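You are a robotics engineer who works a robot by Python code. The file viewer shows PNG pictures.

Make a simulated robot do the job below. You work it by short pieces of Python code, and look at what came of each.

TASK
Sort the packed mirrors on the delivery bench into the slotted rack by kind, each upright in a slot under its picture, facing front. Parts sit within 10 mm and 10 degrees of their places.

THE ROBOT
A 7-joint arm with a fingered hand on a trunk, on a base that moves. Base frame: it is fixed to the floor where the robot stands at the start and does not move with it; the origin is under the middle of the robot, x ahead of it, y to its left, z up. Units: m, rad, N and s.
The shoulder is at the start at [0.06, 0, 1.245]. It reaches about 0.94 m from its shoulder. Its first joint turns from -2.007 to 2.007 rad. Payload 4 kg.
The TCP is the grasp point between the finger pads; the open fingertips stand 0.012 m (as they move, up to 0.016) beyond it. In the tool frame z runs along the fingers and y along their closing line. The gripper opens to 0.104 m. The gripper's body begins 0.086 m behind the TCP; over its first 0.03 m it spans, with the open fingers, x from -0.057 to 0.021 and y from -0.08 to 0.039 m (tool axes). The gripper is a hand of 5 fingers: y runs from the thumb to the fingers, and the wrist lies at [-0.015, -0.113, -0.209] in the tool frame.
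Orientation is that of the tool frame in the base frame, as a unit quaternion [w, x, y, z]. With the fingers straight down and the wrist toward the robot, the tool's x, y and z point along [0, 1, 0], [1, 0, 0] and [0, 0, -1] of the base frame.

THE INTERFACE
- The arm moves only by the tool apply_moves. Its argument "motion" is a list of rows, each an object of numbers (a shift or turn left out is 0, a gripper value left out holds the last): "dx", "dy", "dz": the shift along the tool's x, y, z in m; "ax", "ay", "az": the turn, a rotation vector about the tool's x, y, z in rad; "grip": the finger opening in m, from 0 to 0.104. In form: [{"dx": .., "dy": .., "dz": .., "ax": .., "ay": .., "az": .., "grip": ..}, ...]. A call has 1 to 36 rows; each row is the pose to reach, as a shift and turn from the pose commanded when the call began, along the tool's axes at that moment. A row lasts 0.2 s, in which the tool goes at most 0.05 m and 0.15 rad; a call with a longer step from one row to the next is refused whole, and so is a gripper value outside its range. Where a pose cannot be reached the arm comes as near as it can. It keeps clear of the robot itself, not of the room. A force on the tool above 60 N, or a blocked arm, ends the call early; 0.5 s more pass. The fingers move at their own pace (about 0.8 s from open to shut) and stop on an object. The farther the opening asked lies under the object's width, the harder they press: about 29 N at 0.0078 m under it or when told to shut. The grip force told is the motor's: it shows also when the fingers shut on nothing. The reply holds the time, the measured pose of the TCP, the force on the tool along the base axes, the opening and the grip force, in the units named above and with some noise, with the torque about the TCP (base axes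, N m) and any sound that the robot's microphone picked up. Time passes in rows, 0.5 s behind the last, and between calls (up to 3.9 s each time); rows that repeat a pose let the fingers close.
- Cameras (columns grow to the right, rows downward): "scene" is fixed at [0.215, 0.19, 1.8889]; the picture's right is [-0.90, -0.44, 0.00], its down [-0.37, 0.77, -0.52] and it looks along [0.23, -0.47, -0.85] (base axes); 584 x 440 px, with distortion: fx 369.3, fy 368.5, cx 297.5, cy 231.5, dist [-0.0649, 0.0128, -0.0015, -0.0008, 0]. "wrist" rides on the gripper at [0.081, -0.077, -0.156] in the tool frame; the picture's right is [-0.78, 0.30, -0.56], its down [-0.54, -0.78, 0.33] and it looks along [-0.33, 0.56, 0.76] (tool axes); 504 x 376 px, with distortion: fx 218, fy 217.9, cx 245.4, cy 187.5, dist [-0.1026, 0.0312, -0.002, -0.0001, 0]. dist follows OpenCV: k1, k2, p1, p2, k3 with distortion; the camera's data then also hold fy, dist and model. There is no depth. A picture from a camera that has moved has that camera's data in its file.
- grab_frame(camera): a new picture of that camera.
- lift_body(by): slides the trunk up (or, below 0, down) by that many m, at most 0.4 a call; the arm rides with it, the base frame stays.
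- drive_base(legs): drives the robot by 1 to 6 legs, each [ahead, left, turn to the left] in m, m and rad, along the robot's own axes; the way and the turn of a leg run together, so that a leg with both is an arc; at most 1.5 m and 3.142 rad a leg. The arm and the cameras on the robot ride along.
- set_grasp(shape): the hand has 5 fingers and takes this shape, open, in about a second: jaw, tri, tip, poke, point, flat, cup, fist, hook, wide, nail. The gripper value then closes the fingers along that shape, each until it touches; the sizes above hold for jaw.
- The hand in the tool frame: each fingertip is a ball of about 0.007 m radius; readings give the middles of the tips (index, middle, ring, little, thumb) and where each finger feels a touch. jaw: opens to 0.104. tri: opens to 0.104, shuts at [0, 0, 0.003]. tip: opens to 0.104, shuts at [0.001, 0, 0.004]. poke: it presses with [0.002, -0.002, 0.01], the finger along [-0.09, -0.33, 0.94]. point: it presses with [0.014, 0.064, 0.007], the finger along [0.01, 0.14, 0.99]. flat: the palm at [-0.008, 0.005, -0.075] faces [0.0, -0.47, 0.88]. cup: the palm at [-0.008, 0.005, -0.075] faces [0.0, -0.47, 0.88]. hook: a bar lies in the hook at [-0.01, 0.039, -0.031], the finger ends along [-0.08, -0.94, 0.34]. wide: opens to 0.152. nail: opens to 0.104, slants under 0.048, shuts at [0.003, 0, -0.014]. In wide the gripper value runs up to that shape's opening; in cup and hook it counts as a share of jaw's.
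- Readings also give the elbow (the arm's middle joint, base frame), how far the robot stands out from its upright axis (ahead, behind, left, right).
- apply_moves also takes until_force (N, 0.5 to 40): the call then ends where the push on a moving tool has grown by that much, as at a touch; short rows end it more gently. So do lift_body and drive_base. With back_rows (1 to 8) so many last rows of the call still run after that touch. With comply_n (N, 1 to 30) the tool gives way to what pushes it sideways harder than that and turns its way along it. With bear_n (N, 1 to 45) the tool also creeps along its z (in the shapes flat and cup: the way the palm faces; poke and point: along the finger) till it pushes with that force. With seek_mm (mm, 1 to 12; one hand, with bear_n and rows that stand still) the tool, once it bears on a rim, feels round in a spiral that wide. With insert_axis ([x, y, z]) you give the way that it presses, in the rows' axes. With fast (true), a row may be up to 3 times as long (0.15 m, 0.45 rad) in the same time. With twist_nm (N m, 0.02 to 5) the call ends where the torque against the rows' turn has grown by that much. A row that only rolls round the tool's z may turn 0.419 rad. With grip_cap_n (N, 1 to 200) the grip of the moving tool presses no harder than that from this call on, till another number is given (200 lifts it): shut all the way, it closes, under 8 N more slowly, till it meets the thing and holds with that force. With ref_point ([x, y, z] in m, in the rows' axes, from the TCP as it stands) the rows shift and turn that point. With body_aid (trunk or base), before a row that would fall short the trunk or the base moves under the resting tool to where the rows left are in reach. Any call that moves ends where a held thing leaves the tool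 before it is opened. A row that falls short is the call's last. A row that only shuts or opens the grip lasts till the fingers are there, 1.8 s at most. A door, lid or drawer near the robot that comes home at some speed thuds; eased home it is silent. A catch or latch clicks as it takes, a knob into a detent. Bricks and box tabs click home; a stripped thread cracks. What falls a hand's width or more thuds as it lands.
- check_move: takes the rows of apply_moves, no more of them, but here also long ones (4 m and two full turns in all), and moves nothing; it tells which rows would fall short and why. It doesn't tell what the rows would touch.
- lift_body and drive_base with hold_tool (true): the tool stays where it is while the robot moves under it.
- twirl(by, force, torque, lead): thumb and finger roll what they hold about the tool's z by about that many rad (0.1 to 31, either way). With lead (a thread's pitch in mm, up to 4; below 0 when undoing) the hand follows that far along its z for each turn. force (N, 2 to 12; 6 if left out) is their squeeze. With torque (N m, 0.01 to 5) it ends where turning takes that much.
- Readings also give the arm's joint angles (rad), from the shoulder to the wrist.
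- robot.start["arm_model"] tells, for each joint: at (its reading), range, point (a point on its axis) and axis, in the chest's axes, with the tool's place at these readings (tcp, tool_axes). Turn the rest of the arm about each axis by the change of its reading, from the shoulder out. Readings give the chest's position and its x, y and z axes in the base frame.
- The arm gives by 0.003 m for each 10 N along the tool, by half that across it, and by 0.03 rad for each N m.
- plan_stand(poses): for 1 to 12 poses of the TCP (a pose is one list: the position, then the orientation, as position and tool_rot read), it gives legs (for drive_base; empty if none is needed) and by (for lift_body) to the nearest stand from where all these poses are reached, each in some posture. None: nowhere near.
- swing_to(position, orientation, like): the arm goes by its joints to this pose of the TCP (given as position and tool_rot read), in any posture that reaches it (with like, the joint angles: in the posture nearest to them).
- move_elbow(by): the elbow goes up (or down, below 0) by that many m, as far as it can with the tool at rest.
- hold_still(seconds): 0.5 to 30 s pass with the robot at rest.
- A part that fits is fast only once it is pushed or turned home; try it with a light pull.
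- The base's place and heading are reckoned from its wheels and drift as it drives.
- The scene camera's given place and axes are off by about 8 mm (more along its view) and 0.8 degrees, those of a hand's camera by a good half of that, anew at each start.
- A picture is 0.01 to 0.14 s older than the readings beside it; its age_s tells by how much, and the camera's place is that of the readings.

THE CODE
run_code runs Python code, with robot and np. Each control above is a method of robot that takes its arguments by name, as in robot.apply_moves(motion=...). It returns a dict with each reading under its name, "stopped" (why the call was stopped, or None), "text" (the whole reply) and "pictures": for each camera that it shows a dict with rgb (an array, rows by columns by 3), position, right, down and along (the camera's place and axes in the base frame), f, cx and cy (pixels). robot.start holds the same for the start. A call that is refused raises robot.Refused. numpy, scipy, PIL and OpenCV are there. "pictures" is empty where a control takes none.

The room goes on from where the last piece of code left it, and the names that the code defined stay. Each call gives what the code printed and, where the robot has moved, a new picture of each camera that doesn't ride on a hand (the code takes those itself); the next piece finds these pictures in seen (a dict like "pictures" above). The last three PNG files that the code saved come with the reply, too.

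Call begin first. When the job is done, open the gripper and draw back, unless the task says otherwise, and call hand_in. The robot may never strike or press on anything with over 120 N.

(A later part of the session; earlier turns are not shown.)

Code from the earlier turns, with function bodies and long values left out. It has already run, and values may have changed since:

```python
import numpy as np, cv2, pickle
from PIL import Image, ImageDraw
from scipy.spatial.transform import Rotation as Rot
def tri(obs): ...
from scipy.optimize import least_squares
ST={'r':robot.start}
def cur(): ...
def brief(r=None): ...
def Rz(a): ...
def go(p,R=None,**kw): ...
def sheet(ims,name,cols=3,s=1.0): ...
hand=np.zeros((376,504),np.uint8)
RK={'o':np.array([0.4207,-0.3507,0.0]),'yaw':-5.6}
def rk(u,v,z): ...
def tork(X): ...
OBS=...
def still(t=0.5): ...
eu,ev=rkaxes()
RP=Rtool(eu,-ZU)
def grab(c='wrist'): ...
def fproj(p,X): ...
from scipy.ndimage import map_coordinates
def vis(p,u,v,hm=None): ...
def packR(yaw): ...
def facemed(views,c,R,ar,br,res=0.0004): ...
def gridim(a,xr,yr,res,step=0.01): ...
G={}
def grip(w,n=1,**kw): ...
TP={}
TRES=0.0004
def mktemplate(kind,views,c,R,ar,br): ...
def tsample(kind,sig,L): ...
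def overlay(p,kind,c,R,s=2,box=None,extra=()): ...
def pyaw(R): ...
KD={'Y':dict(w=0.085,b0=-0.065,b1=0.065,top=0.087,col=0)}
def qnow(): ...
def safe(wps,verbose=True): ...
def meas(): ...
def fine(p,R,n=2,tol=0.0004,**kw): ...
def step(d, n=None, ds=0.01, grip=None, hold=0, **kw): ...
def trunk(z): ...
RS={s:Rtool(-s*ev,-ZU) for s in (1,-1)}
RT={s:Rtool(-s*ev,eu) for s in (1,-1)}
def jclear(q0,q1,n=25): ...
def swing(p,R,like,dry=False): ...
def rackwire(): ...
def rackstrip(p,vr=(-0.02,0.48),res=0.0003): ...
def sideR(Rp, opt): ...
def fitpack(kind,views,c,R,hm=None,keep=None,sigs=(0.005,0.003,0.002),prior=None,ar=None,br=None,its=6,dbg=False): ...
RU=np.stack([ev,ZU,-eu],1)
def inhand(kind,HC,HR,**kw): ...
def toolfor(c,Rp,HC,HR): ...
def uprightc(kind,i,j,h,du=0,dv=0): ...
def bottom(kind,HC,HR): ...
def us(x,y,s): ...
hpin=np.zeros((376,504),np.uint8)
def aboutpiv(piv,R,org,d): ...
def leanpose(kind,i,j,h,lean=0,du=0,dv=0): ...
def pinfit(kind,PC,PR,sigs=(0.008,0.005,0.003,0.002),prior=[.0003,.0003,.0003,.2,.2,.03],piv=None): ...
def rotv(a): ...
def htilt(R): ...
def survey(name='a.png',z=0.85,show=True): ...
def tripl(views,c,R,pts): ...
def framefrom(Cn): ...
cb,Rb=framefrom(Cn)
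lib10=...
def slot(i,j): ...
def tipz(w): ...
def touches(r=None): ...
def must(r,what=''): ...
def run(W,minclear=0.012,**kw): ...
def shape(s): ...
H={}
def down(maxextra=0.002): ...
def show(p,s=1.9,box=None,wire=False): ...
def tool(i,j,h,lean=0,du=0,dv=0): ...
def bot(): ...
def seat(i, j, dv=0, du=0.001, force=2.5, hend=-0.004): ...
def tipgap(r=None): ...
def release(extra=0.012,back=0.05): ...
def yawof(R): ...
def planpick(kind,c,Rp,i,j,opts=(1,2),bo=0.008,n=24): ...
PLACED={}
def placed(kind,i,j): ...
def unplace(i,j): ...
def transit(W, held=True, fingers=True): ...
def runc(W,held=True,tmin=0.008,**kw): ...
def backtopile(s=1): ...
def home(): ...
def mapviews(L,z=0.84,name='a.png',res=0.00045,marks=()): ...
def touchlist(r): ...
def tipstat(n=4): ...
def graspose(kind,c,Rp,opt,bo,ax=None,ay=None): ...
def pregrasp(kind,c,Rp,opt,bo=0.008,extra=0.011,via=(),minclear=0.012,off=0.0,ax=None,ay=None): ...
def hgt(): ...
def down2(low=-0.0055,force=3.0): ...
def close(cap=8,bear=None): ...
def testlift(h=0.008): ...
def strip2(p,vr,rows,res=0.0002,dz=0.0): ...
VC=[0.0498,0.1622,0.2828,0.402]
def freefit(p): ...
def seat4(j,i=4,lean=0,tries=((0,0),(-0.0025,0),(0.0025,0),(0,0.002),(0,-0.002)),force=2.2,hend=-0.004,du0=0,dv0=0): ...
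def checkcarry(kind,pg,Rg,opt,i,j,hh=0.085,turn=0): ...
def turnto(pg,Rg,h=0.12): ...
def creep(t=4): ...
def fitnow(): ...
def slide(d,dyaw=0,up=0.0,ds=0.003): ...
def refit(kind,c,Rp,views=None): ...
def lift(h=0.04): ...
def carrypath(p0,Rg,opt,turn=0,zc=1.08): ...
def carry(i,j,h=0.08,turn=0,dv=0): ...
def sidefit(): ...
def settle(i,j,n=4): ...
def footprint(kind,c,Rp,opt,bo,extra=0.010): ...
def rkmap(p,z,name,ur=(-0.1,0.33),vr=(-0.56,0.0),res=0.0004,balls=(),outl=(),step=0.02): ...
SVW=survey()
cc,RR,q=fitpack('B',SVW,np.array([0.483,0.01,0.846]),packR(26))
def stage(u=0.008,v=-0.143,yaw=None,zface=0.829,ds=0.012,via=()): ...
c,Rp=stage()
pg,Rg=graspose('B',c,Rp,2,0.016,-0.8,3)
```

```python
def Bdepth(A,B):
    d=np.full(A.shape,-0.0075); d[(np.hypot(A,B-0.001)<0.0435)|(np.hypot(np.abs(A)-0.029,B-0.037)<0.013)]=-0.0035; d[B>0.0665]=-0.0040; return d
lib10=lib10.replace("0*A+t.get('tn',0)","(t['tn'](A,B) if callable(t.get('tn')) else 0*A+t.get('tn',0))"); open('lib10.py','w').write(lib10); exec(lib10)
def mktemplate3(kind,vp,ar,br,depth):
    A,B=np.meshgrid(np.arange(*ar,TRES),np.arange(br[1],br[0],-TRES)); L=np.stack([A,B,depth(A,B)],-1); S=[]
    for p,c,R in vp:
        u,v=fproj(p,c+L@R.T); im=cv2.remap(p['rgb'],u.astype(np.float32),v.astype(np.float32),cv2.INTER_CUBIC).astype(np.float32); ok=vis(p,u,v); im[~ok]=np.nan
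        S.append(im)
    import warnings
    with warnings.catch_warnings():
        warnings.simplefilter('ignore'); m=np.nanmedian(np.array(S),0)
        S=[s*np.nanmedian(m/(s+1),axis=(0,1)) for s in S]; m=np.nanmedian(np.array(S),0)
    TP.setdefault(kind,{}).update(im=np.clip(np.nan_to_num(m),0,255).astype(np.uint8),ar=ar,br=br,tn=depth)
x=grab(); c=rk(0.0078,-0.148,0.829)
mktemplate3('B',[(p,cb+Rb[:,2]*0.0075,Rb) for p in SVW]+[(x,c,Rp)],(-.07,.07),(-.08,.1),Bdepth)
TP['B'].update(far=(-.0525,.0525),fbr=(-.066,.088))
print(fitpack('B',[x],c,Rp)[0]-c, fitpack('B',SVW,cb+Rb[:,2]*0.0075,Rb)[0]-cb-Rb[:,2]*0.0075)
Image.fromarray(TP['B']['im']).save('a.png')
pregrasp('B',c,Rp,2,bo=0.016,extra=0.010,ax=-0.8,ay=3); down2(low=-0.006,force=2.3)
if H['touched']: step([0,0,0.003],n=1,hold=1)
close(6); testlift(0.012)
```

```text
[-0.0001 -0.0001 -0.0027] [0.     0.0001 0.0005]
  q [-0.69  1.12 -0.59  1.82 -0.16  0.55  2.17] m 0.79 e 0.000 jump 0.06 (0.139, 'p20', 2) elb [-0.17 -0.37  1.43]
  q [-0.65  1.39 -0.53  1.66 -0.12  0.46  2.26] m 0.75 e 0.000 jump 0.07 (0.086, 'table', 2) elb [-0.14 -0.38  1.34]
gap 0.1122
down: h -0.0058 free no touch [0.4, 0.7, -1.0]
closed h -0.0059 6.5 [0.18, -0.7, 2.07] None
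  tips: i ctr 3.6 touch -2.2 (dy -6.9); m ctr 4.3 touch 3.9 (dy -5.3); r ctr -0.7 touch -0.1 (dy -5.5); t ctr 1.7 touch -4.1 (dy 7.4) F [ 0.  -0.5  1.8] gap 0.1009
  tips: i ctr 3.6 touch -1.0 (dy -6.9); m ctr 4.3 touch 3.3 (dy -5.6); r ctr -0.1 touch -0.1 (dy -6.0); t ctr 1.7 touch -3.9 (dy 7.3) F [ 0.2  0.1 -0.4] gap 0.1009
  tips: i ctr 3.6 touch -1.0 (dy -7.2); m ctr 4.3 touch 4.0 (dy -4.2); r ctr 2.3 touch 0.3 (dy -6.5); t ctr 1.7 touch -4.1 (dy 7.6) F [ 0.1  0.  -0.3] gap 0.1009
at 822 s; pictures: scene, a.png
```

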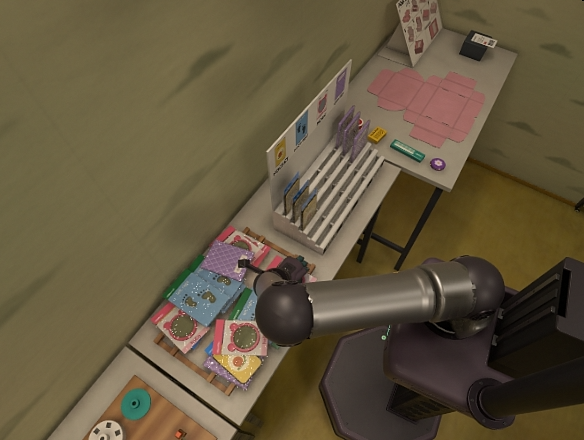

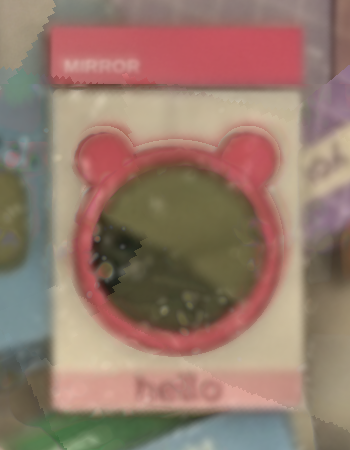

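```python
p=lift(); p2=carry(0,1); sheet([show(p),show(p2,wire=True)],'a.png',2); brief()
```

```text
inhand [-0.0154  0.     -0.0067] -> [-0.0172 -0.0016 -0.0048] rot [-1.5 -0.1 -0.4] [0.66]
touch: [[0.0069, 0.0496, 0.0006], [-0.0119, 0.0499, 0.0041], [-0.027, 0.0505, -0.0002], -, [0.0015, -0.0516, -0.0039]] [-0.9, -0.2, -0.4]
inhand [-0.0154  0.     -0.0067] -> [-0.0157 -0.0028 -0.0072] rot [-1.4 -0.4 -0.4] [0.63]
  tips: i ctr 3.7 touch -0.4 (dy -5.9); m ctr 3.1 touch 3.7 (dy -6.0); r ctr 2.3 touch 1.1 (dy -6.0); t ctr 1.2 touch -1.6 (dy 8.4) F [-0.2 -0.4 -1.2] gap 0.1021
t 832.9 pos [0.3963, -0.5154, 0.9762] F [0.2, -0.6, -1.3] w 0.0983 gf 5.9 q [0.567, 1.571, -0.271, 1.89, 0.215, -1.892, 1.95] stop None
    mean force: [-0.18, 0.2, -0.58]
    touch: [[0.0052, 0.0515, -0.0005], [-0.011, 0.0496, 0.0041], [-0.0271, 0.0502, 0.0015], -, [0.0005, -0.052, -0.0019]]
    joints allow a turn about the tool's z of: [1.396, -0.698]
at 833 s; pictures: scene, a.png
```

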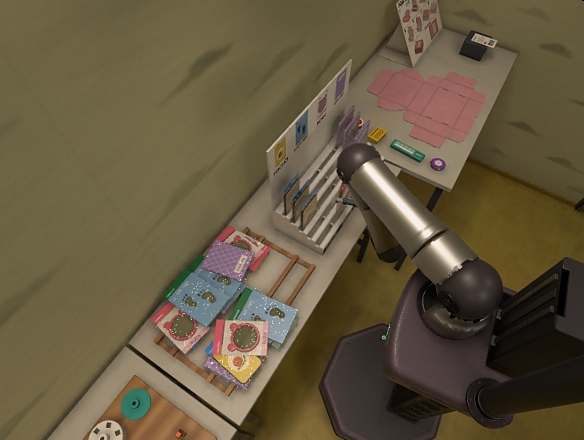

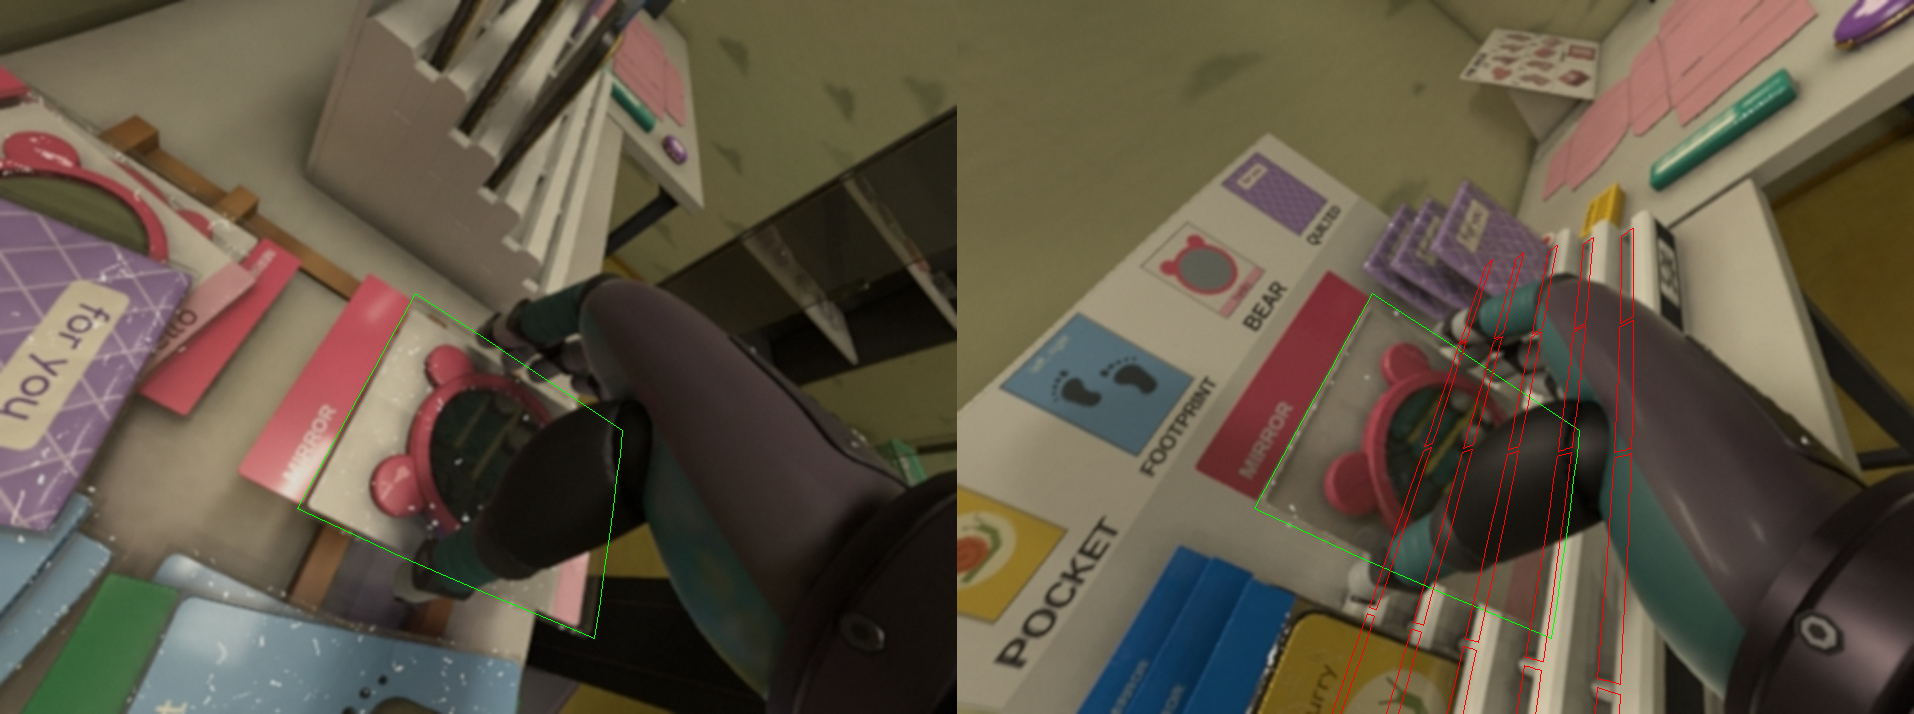

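```python
H['HC']=np.array([-0.0165,-0.0022,-0.0052])
z=seat(0,1,du=0.0)
if abs(z)>0.003: z=settle(0,1)
if abs(z)<0.004:
    H['vtemp']=bot()[1]; release(back=0.04); placed('B',0,1); still(); a=grab(); overlay(a,'B',*leanpose('B',0,1,0),1.9).save('a.png')
    QPIN=np.array([1.04,0.75,0.11,1.84,-1.8,-0.41,1.0])
    safe([(rk(-0.04,0.16,1.10),RT[-1]),(rk(-0.02,0.16,1.10),RS[-1]),(rk(-0.02,0.16,1.10),RP)]); swing(rk(-0.04,0.16,1.12),RP,QPIN,dry=True)
```

```text
at mouth [-0.0004 -0.0009  0.0396]
seat [-0.0003 -0.0004  0.0001] stopped [-0.8, -0.79, 0.95] touch: [[0.0065, 0.0509, -0.0002], [-0.0111, 0.0499, 0.0033], [-0.0269, 0.0504, -0.0003], [-0.0482, 0.0429, -0.0251], [0.001, -0.0507, -0.0032]]
open 0.1142 touch: [-, -, -, [-0.0476, 0.065, -0.0255], -]
  q [ 0.51  1.2  -0.45  2.28  0.06 -1.84  2.  ] m 0.11 e 0.000 jump 0.10 (0.111, 'p01', 2) elb [-0.09 -0.01  1.39]
  q [ 0.05  0.6  -0.67  1.91 -0.48  0.47  1.51] m 0.27 e 0.000 jump 0.16 (0.098, 'board', 0) elb [-0.19 -0.15  1.55]
  q [ 1.87  0.96  1.23  1.9  -0.89  0.47 -0.21] m 0.09 e 0.000 jump 0.24 (0.105, 'board', 0) elb [-0.45  0.14  1.46]
  check: every row is in reach
swing q [ 0.99  0.44 -0.05  1.93 -2.1  -0.62  1.38] 0.0 ((0.051, 'p01', 2), np.float64(1.048), np.float64(0.061))
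at 851 s; pictures: scene, a.png
```

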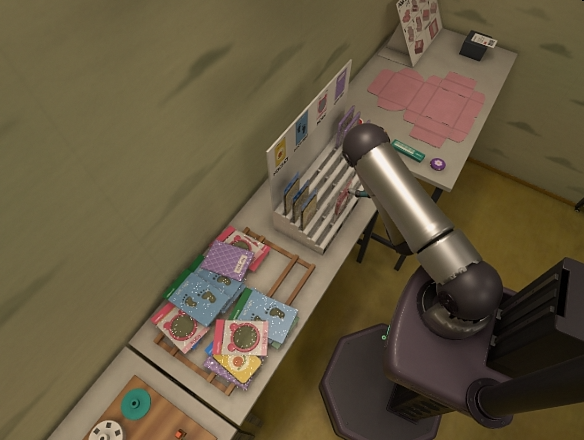

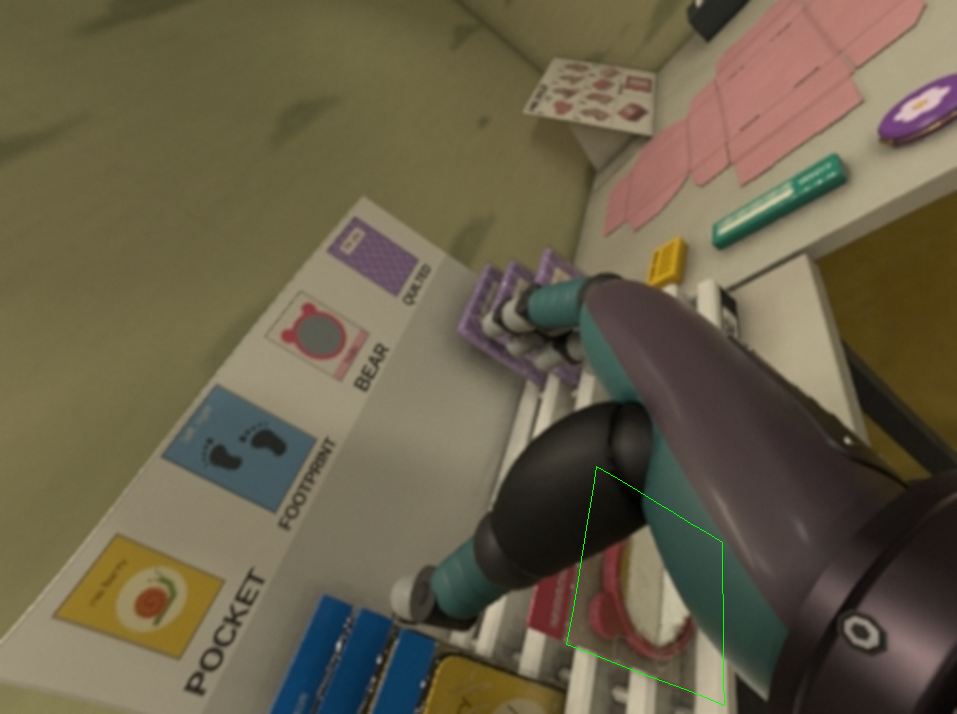

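```python
def topinch():
    tp,tR=cur(); s=1 if tR[:,1]@ev<0 else -1; P=rk(-0.05,0.16,1.14)
    if s==1: runc([(rk(-0.06,0.16,1.10),RT[1]),(P,RP)],held=False)
    else: runc([(rk(-0.04,0.18,1.13),RT[-1])],held=False)
    q=qnow()
    if s==-1 or not(-2.6<q[4]<-1.0 and q[5]<-0.15):
        q=swing(P,RP,QPIN,dry=True); c_=jclear(qnow(),q)
        if c_[0][0]<0.04 or c_[1]<1.09: raise RuntimeError('swing unsafe')
        must(swing(P,RP,QPIN))
    shape('tri'); grip(0.032)
def findstanding(kind,i,j,v=None):
    s=slot(i,j); dv=0 if v is None else v-s[1]; L=[]
    for u,vv,z,R in [(-0.075,0.03,0.075,rotv(15)@RP),(-0.01,0.0,0.06,RP)]:
        runc([(rk(s[0]+u,s[1]+dv+vv,s[2]+KD[kind]['top']-KD[kind]['b0']+z),R)],held=False); still(); L.append(grab())
    org=(0,KD[kind]['b0']+0.015,-0.00425)
    cc,RR,q=fitpack(kind,L,*leanpose(kind,i,j,0,0,0,dv),br=(-0.03,TP[kind]['fbr'][1]),org=org,prior=[.004,.0005,.0015,.1,.02,.003],sigs=(0.006,0.003,0.0018),hm=hpin|hand)
    X=tork(cc+RR@KD[kind]['org']); print('standing: pivot',X,'rot',np.degrees(cv2.Rodrigues(RU.T@RR)[0].ravel()).round(1),q)
    return cc,RR,L
topinch(); cc,RR,L=findstanding('B',0,1,H['vtemp']); sheet([overlay(x,'B',cc,RR,4,(120,150,350,350)) for x in L],'a.png',2)
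```

```text
swing q [ 0.98  0.38 -0.08  1.93 -2.15 -0.66  1.44] 0.0 ((0.116, 'p01', 2), np.float64(1.111), np.float64(0.035))
swing q [ 0.98  0.38 -0.08  1.93 -2.15 -0.66  1.44] 0.0 ((0.116, 'p01', 2), np.float64(1.111), np.float64(0.035))
t 855.6 pos [0.3568, -0.5071, 1.1403] F [0.0, -0.2, -0.7] w 0.1141 gf 0.2 q [0.93, 0.393, -0.138, 1.932, -2.128, -0.681, 1.421] stop None
standing: pivot [-0.0041  0.1603  0.9602] rot [ 4.9  0.5 -0. ] [0.49 0.45]
at 862 s; pictures: scene, a.png
```

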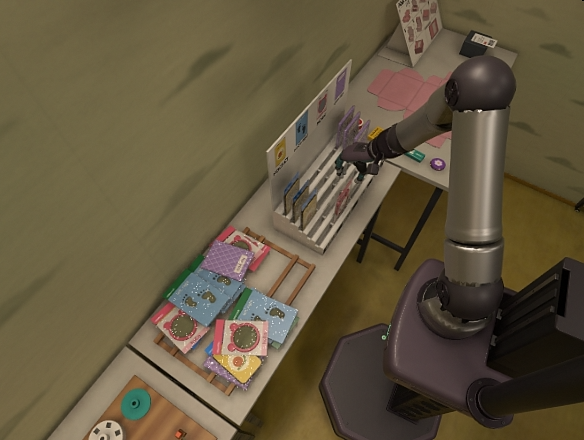

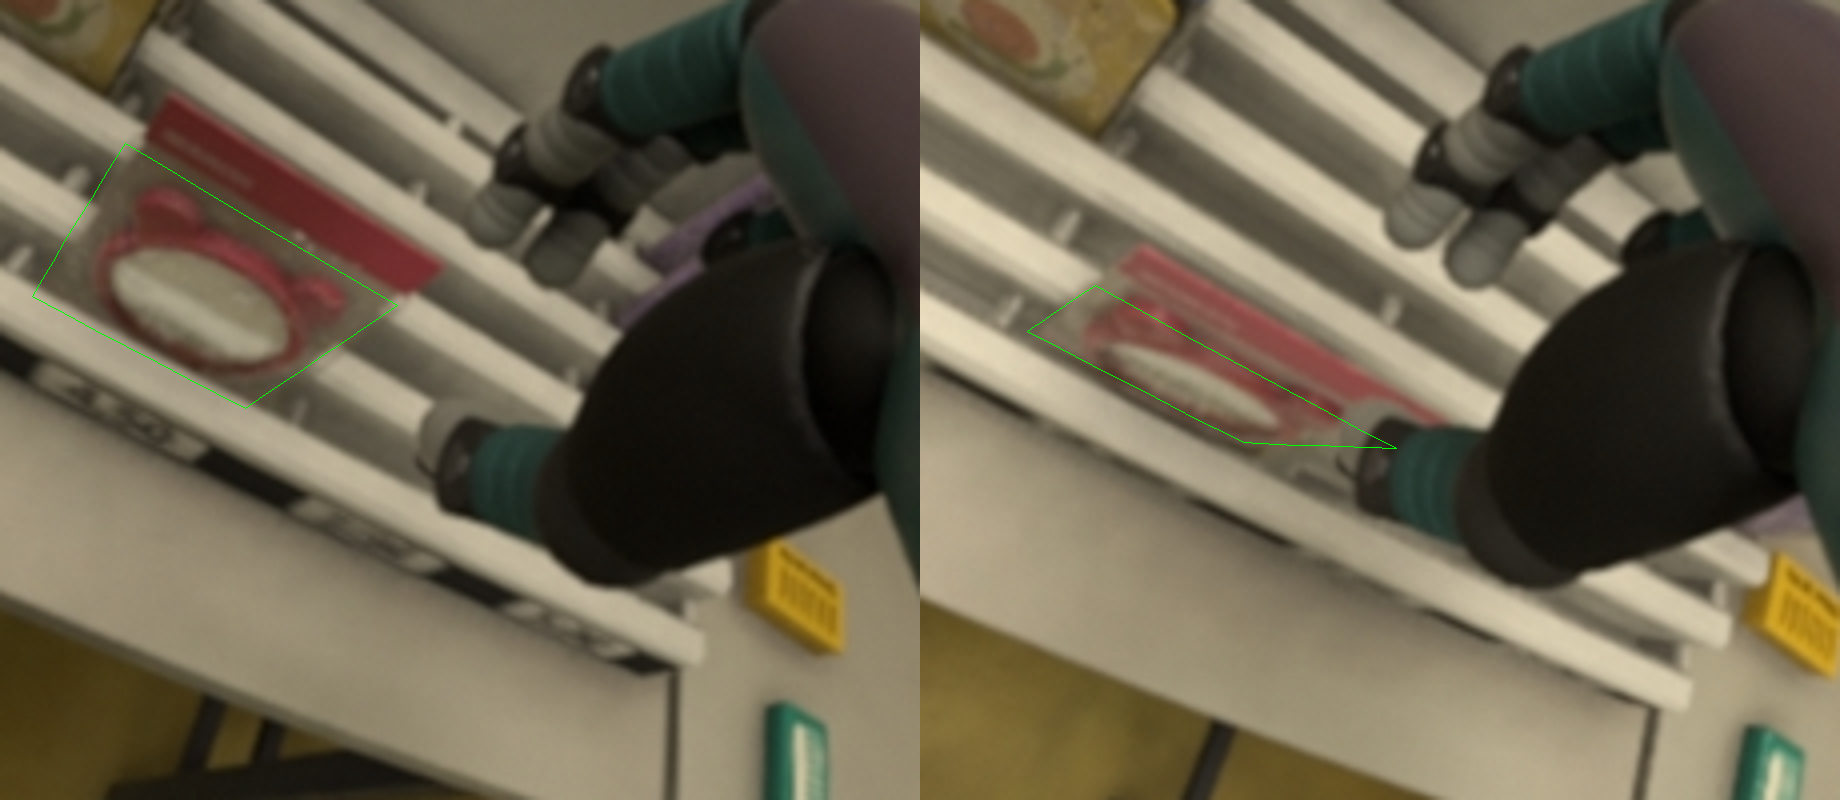

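```python
def colscore(kind,rgb):
    a=rgb.astype(np.float32)+8; s=a.sum(2); r,g,b=a[...,0]/s,a[...,1]/s,a[...,2]/s
    v={'B':(r-g-0.07)/0.08,'F':(g-np.maximum(r,b)-0.02)/0.08,'Y':(b-r-0.03)/0.12,'Q':(b-g+0.0)/0.04}[kind]
    return np.clip(v,0,1)
def hdrscore(kind,p,S,c,R,hm):
    k=KD[kind]; w=k['w']/2; t=k['top']
    A,B=np.meshgrid(np.arange(-w-0.007,w+0.007,0.001),np.arange(t-0.018,t+0.012,0.001)); ins=(np.abs(A)<w)&(B<t)
    u,v=fproj(p,c+np.stack([A,B,0*A-0.00425],-1)@R.T); ok=vis(p,u,v,hm); s=map_coordinates(S,[v,u],order=1)
    return float(((s-0.45)*np.where(ins,1,-1)*ok).sum()/max(ok.sum(),300))
from scipy.optimize import minimize
def findheader(kind,L,i,j,dv=0):
    SS=[colscore(kind,p['rgb']) for p in L]; hm=hpin|hand
    def pose(x): return leanpose(kind,i,j,x[2],x[0],np.clip(x[0]*0.0003,-0.002,0.002),x[1])
    f=lambda x:-sum(hdrscore(kind,p,S,*pose(x),hm) for p,S in zip(L,SS))+(x[2]/0.01)**2*0.05
    x=min(([a,dv+b,0] for a in np.arange(-7,10,1.0) for b in (-0.006,-0.003,0,0.003,0.006)),key=f)
    s=minimize(lambda y:f(y*[1,.002,.002]),np.array(x)/[1,.002,.002],method='Nelder-Mead',options=dict(initial_simplex=np.array(x)/[1,.002,.002]+np.r_[np.zeros((1,3)),np.eye(3)*0.7],maxfev=90)); x=s.x*[1,.002,.002]
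    c,R=pose(x); print('header: lean %.1f dv %.4f dz %.4f score %.2f'%(*x,-s.fun/len(L)),'pivot',tork(c+R@KD[kind]['org'])); return c,R
cc,RR=findheader('B',L,0,1,H['vtemp']-VC[1])
X,e=tri([(L[0],np.array(us(170,92,4))+[120,150]),(L[1],np.array(us(221,243,4))+[120,150])]); print(tork(X),e,tork(cc+RR@[-0.051,0.091,-0.00425]))
```

```text
header: lean -0.5 dv 0.0018 dz -0.0026 score 0.46 pivot [0.001  0.164  0.9579]
[0.0017 0.112  0.9662] [0.1 0.1] [0.0011 0.113  0.9689]
at 862 s; pictures: none, as the robot has not moved
```

```python
KD['B'].update(b0=-0.066,top=0.089,org=(0,0.078,-0.00425))
PIV=np.array([-0.0005,0.0005,0.0042])
def pinch(kind,cc,RR,i,j,yaw=8,tilt=3,cap=10):
    X=tork(cc+RR@KD[kind]['org']); zp=slot(i,j)[2]+KD[kind]['org'][1]-KD[kind]['b0']
    R=rotv(tilt)@Rz(yaw)@RP; T=rk(X[0],X[1],zp)-R@PIV
    must(go(T+[0,0,0.025],R,ds=0.015)); fine(T+[0,0,0.025],R)
    must(step([0,0,-0.025],ds=0.004,until_force=2.5,hold=1),'pinch down')
    grip(0.014)
    # bring the header to the slot's middle, then close
    d=slot(i,j)[0]-X[0]
    if abs(d)>0.003: step(eu*d,ds=0.003)
    fine(rk(slot(i,j)[0],X[1],zp)-R@PIV,R,n=1,until_force=3)
    r=grip(0.0,1,grip_cap_n=cap); r=still(); print('pinched',r['width'],r['grip_force'],r['mean force'],touches(r))
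    tp,tR=meas(); piv=rk(slot(i,j)[0],X[1],zp); pv=tR.T@(piv-tp); pv[1]=0.0005; ST['piv']=pv
    H.clear(); H.update(kind=kind,HR=tR.T@RU); H['HC']=pv-H['HR']@KD[kind]['org']; H['HR0']=H['HR'].copy(); print('piv',pv)
    unplace(i,j); must(step([0,0,0.06],ds=0.005,until_force=4),'pull out'); r=still(1.0); print('out',r['mean force'],touches(r))
pinch('B',cc,RR,0,1); p=grab(); s_=grab('scene')
sheet([show(p,6,(130,160,330,320)),overlay(s_,'B',p['tp']+p['tR']@H['HC'],p['tR']@H['HR'],9.6,(290,140,415,240))],'a.png',2,0.8)
```

```text
pinched 0.0006 10.3 [0.02, -0.01, -0.36] touch: [[0.0075, 0.0001, 0.0031], [-0.0084, -0.0017, 0.0032], -, -, [0.0004, -0.0015, 0.0024]]
piv [0.0001 0.0005 0.0016]
out [-0.13, -0.19, -0.48] touch: [[0.0079, 0.0007, 0.0039], [-0.0085, -0.0011, 0.0027], -, -, [-0.001, -0.001, 0.0037]]
at 874 s; pictures: scene, a.png
```

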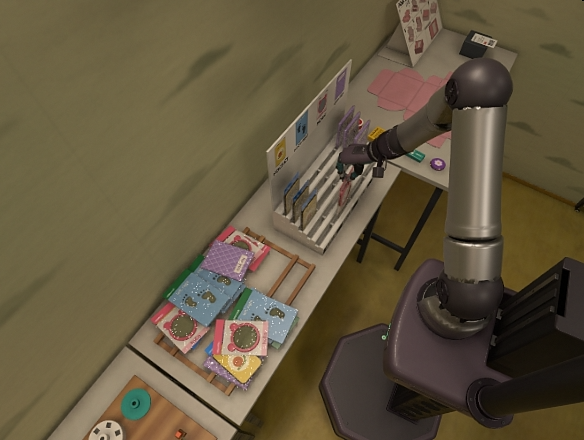

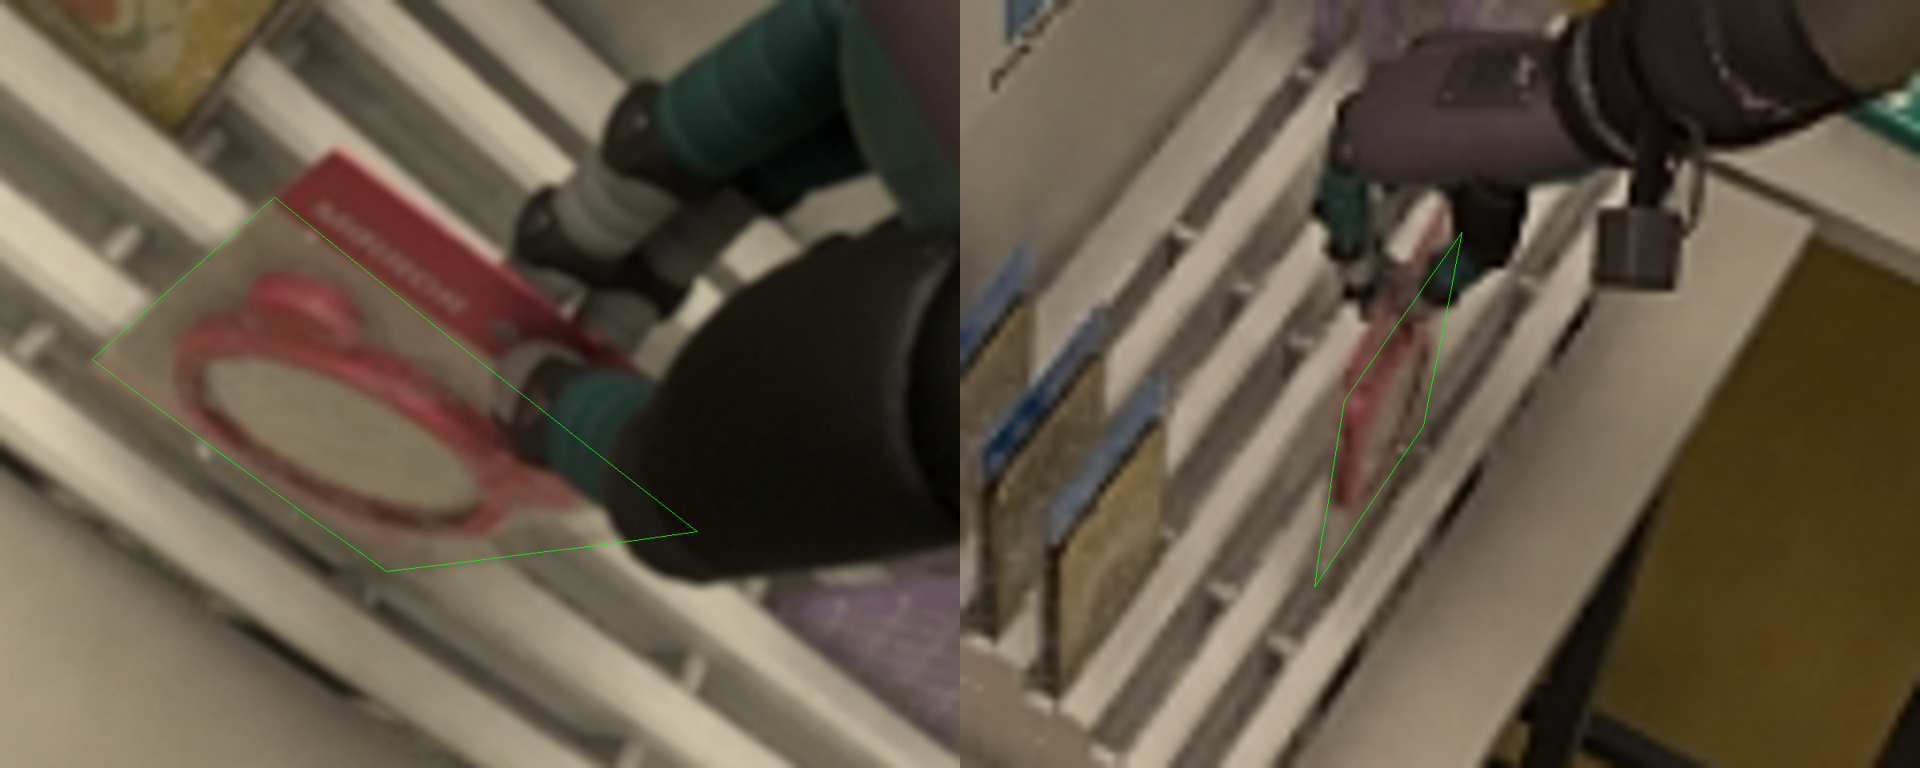

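```python
def renderB(p,c,R,box,nr=-0.004,S=3):
    x0,y0,x1,y1=box; M=np.zeros(((y1-y0)*S,(x1-x0)*S),np.uint8); k=KD['B']
    def px(P):
        u,v=fproj(p,c+np.array(P)@R.T); return np.c_[(u+.5-x0)*S-.5,(v+.5-y0)*S-.5]
    def poly(P,val): cv2.fillConvexPoly(M,np.round(cv2.convexHull(px(P).astype(np.float32))*16).astype(np.int32),val,cv2.LINE_AA,4)
    w=k['w']/2; poly([(-w,0.067,-0.004),(w,0.067,-0.004),(w,k['top'],-0.004),(-w,k['top'],-0.004)],255)
    th=np.linspace(0,2*np.pi,40); circ=lambda a,b,r,n:np.c_[a+r*np.cos(th),b+r*np.sin(th),0*th+n]
    for s in (-1,1): poly(np.r_[circ(s*0.029,0.0365,0.012,nr),circ(s*0.029,0.0365,0.008,nr+0.003),circ(s*0.029,0.0365,0.008,nr-0.003)],255)
    poly(np.r_[circ(0,0.001,0.0418,nr),circ(0,0.001,0.040,nr+0.003),circ(0,0.001,0.040,nr-0.003)],255)
    a=np.zeros_like(M); b=np.zeros_like(M)
    for m,P in ((a,circ(0,0.001,0.0345,nr+0.001)),(b,circ(0,0.001,0.0365,nr+0.0032))): cv2.fillConvexPoly(m,np.round(cv2.convexHull(px(P).astype(np.float32))*16).astype(np.int32),255,cv2.LINE_AA,4)
    M=np.minimum(M,255-np.minimum(a,b))
    return cv2.GaussianBlur(cv2.resize(M,None,fx=1/S,fy=1/S,interpolation=cv2.INTER_AREA).astype(np.float32)/255,(0,0),1.0)
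def redness(p,box):
    a=p['rgb'][box[1]:box[3],box[0]:box[2]].astype(np.float32)+8; return np.clip(((a[...,0]-a[...,1])/a.sum(2)-0.04)/0.10,0,1)
def fitB(p,posef,x0,hm,box=(120,150,300,310),nr=-0.004,prior=None):
    S=redness(p,box); m=(hm[box[1]:box[3],box[0]:box[2]]==0)
    def f(x):
        return np.r_[((renderB(p,*posef(x),box,nr)-S)*m).ravel(),(x-x0)/prior]
    def J(x):
        return np.stack([(f(x+e)-f(x-e))/0.6 for e in np.eye(len(x))*0.3],1)
    s=least_squares(f,np.array(x0,float),J,max_nfev=15); return s.x,2*s.cost
cc,RR=leanpose('B',0,1,0,-0.5,0.0,0.0015)
for nr in (-0.002,-0.0035,-0.005):
    print(nr,[fitB(x,lambda y:leanpose('B',0,1,y[3]*1e-3,y[0],y[1]*1e-3,y[2]*1e-3),np.array([0,0,1.5,0]),hpin|hand,nr=nr,prior=np.array([5,5,5,0.2])) for x in L])
def hpose(p,y):
    R=H['HR0']@Rot.from_rotvec(np.radians(y[:3])).as_matrix(); HC=ST['piv']+np.array(y[3:6])*1e-3-R@KD[H['kind']]['org']
    return p['tp']+p['tR']@HC,p['tR']@R
for nr in (-0.002,-0.0035,-0.005):
    y,cst=fitB(p,lambda y:hpose(p,y),np.zeros(6),hpin,nr=nr,prior=np.array([5,5,0.3,0.5,0.5,0.5])); cc,RR=hpose(p,y); print(nr,y,cst,tork(cc+RR@[0,-0.066,-0.00425]))
```

```text
-0.002 [(array([ 0.0137, -0.2978,  0.5416,  0.0743]), np.float64(354.07945890714456)), (array([ 0.9131,  3.1374, -0.0365,  0.0113]), np.float64(355.33560551015125))]
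-0.0035 [(array([-0.8021, -2.5061,  0.5849,  0.0725]), np.float64(331.20702561509114)), (array([-0.0131,  0.5615, -0.0231,  0.0118]), np.float64(322.69852230749626))]
-0.005 [(array([-1.511 , -4.4581,  0.6404,  0.0441]), np.float64(313.76021075480026)), (array([-0.7743, -1.5588,  0.1306,  0.0218]), np.float64(304.2012087604011))]
-0.002 [-1.5839  4.4299 -0.5062  0.7141 -0.7386  0.1963] 494.56988521901275 [-0.0043  0.1617  0.8723]
-0.0035 [-2.2594  4.1364 -0.5307  0.6729 -1.1572  0.1992] 476.0206817789465 [-0.0064  0.1618  0.8723]
-0.005 [-2.9654  3.636  -0.5018  0.5936 -1.4255  0.5079] 472.1463817812348 [-0.0084  0.162   0.8721]
at 874 s; pictures: none, as the robot has not moved
```

```python
def pinB(show_=True):
    p=grab(); y,cst=fitB(p,lambda y:hpose(p,y),np.zeros(6),hpin,nr=-0.004,prior=np.array([5,5,0.3,0.5,0.5,0.5])); cc,RR=hpose(p,y)
    H['HC'],H['HR']=p['tR'].T@(cc-p['tp']),p['tR'].T@RR; print('pinB',y.round(1),round(cst),'bottom',tork(cc+RR@[0,-0.066,-0.00425])); return p
def showB(p,s=5,box=(120,150,320,320)):
    cc,RR=p['tp']+p['tR']@H['HC'],p['tR']@H['HR']; im=np.array(show(p,s,box,wire=True)); M=cv2.resize(renderB(p,cc,RR,box),None,fx=s,fy=s,interpolation=cv2.INTER_CUBIC)
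    cv2.drawContours(im,cv2.findContours((M>0.5).astype(np.uint8),cv2.RETR_LIST,cv2.CHAIN_APPROX_NONE)[0],-1,(255,255,0),1); return Image.fromarray(im)
def overslot(i,j,lean=0,du=-0.006,h=0.062):
    T=tool(i,j,h,lean,du); tp,tR=cur(); t=tork(tp); zb=bot()[2]; T1=tork(T[0])
    # keep the pack's bottom above everything between here and there
    zneed=max([slot(i,j)[2]+h]+[OBS['p%d%d'%k][1][2]+0.015 for k in PLACED if k[0]<i and k[1]==j]); zt=T1[2]+zneed-slot(i,j)[2]-h
    W=[(rk(t[0]-0.0,t[1],max(t[2],slot(0,0)[2]+0.06+t[2]-zb)),tR),(rk(-0.012,T1[1],max(t[2],zt if zneed>slot(i,j)[2]+h else t[2])),T[1]),(rk(-0.012,T1[1],zt),T[1]),(rk(T1[0],T1[1],zt),T[1])]
    runc(W,ds=0.025,da=0.06,tmin=0.003)
    if zt-T1[2]>0.005: still()
    return T,zt-T1[2]
def enter(i,j,lean=0,du0=0.002,front=-0.006,tries=((0,0),(0,0.0025),(0,-0.0025),(0.002,0),(-0.003,0)),force=2.2,hin=0.016):
    fine(*tool(i,j,0.056,lean,front),until_force=4)
    must(step([0,0,-0.016],ds=0.003,until_force=3),'down1')
    for du,dv in tries:
        fine(*tool(i,j,0.039,lean,du0+du,dv),n=1,until_force=4); b0=bot()-slot(i,j)
        r=step([0,0,hin-b0[2]],ds=0.0012,until_force=force); b=bot()-slot(i,j); print('try',du,dv,b0,'->',b,'stopped' if r['stopped'] else 'free',r['contact_force'])
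        if b[2]<0.0235: return b[2]
        step([0,0,0.039-b[2]],n=2)
    raise RuntimeError('not in')
p=pinB(); T,dz=overslot(2,2); still(); p2=pinB(); sheet([showB(p),showB(p2)],'a.png',2,0.9)
```

```text
pinB [-2.5  4.  -0.5  0.6 -1.2  0.4] 472 bottom [-0.0071  0.1619  0.8721]
pinB [-4.3  4.3 -0.7  0.5 -1.   0. ] 408 bottom [0.054  0.2809 0.9129]
at 878 s; pictures: scene, a.png
```

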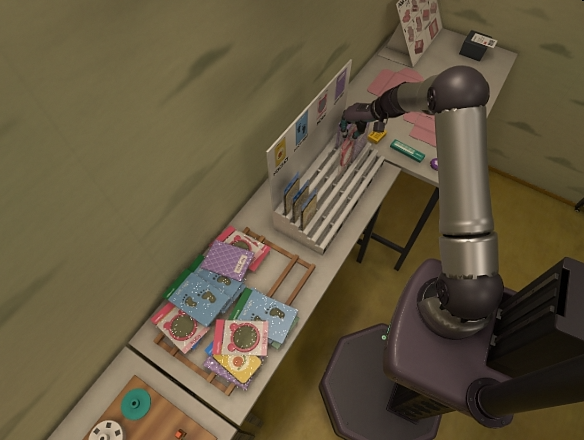

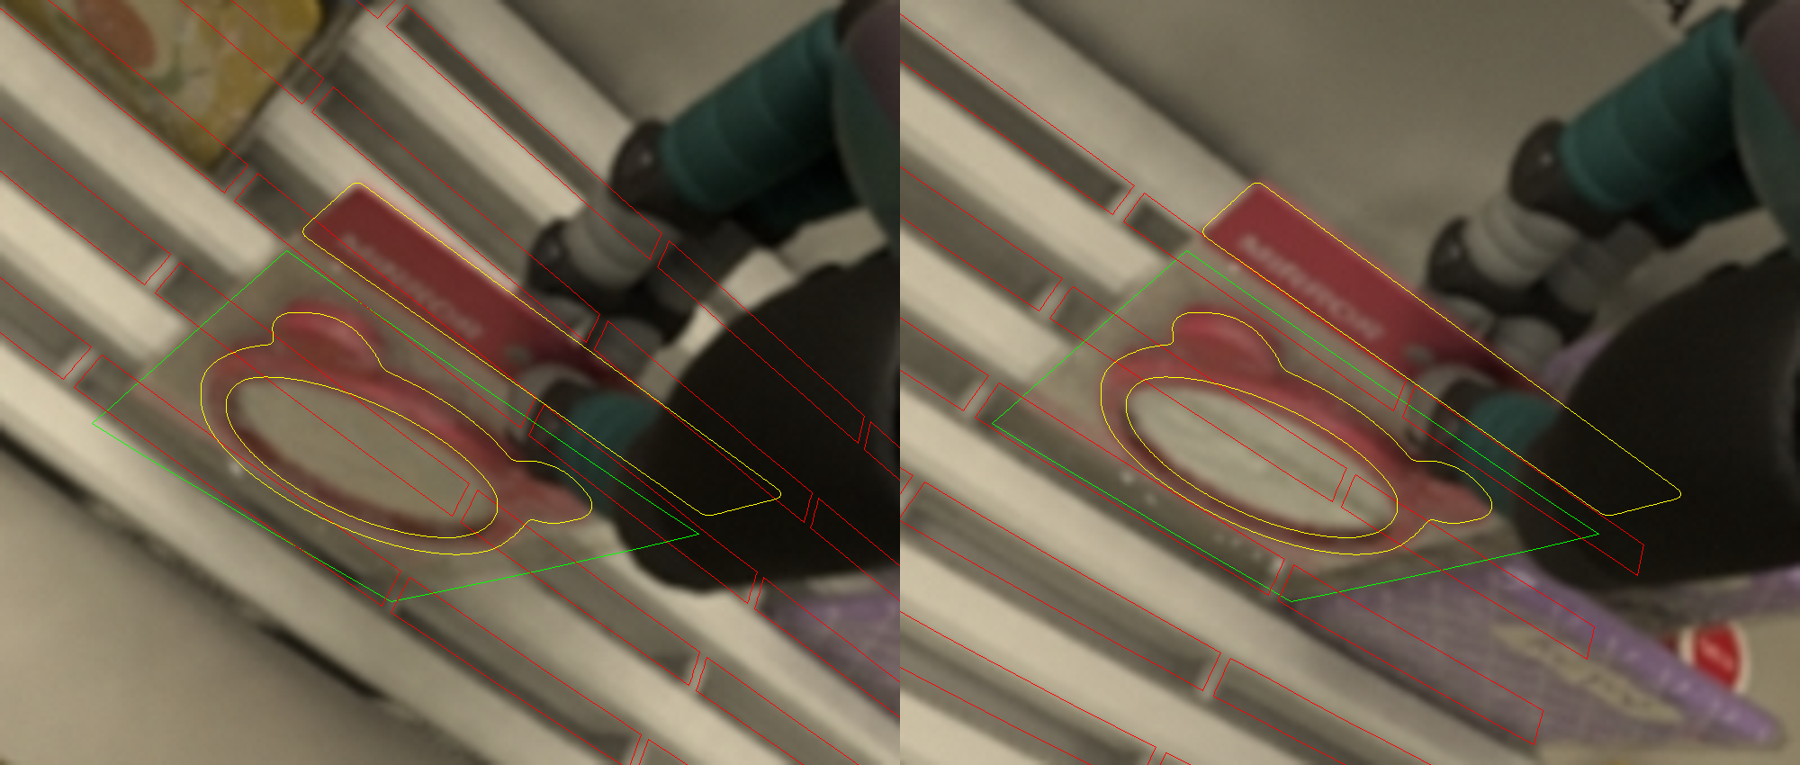

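```python
import inspect
print(bot()-slot(2,2))
h=enter(2,2); print(h)
p=grab(); show(p)
```

```text
[-0.0104 -0.0019  0.0634]
try 0 0 [0.0027 0.0002 0.0396] -> [0.0015 0.0002 0.0151] free [0.7, -0.9, 0.0]
0.015077219272076392
at 887 s; pictures: scene
```

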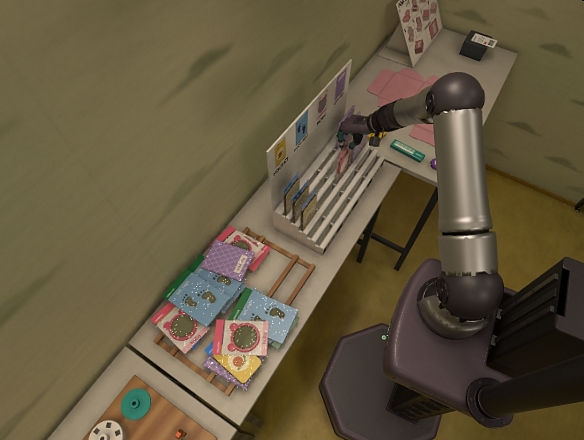

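```python
h=settle(2,2); p=grab(); 
from PIL import Image
Image.fromarray(p['rgb']).resize((1008,752),Image.LANCZOS).save('w.png')
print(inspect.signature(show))
```

```text
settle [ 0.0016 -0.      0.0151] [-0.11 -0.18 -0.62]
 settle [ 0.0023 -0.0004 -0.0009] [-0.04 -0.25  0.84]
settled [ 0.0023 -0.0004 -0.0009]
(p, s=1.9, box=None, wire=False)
at 892 s; pictures: scene, w.png
```

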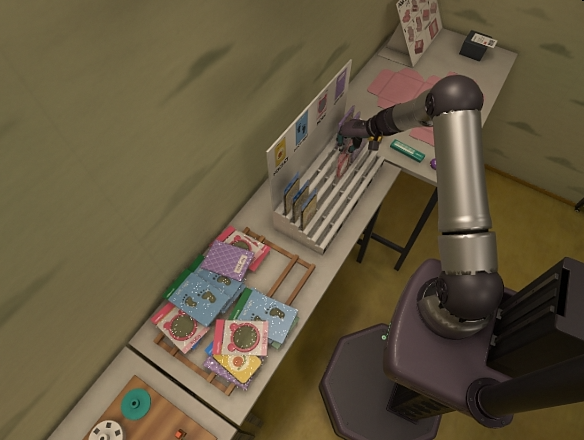

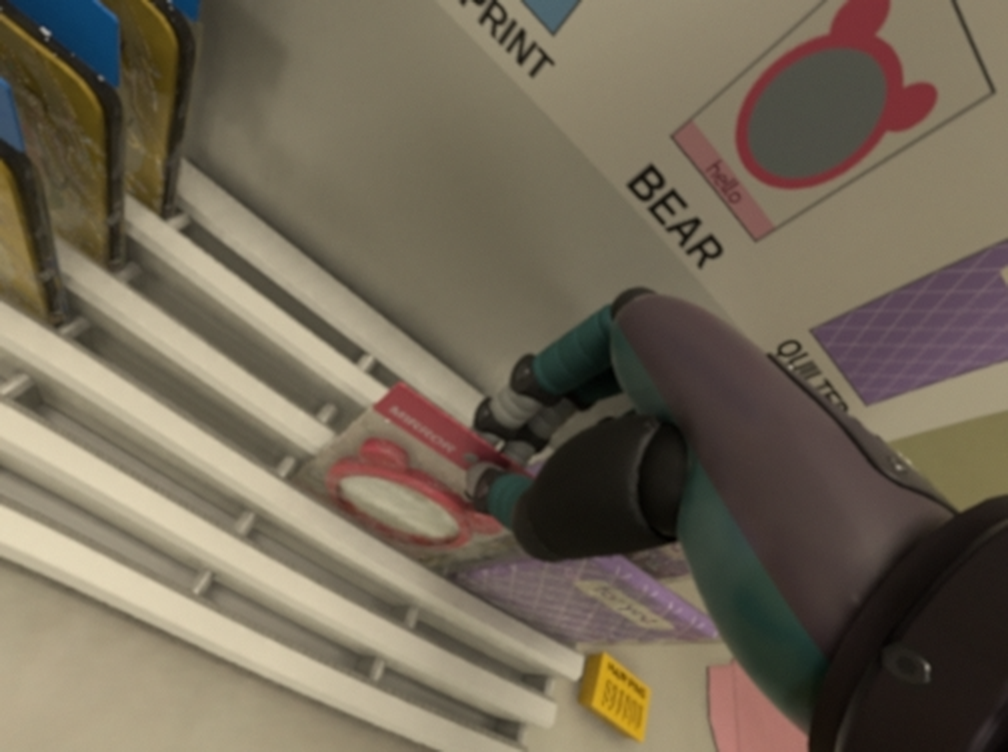

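```python
def letgo(kind,i,j,back=0.005,op=0.018):
    if back: r=step(eu*back,ds=0.001,until_force=1.5); print('back',r['stopped'],r['contact_force'])
    grip(op); r=still(0.5); print('open',r['width'],r['mean force'],touches(r))
    must(step([0,0,0.03],ds=0.005,until_force=3),'up'); placed(kind,i,j)
letgo('B',2,2)
p=grab(); Image.fromarray(p['rgb']).resize((1008,752),Image.LANCZOS).save('w.png')
```

```text
back None [-0.5, -0.4, -0.2]
open 0.0197 [-0.02, 0.12, 0.13] no touch
at 898 s; pictures: scene, w.png
```

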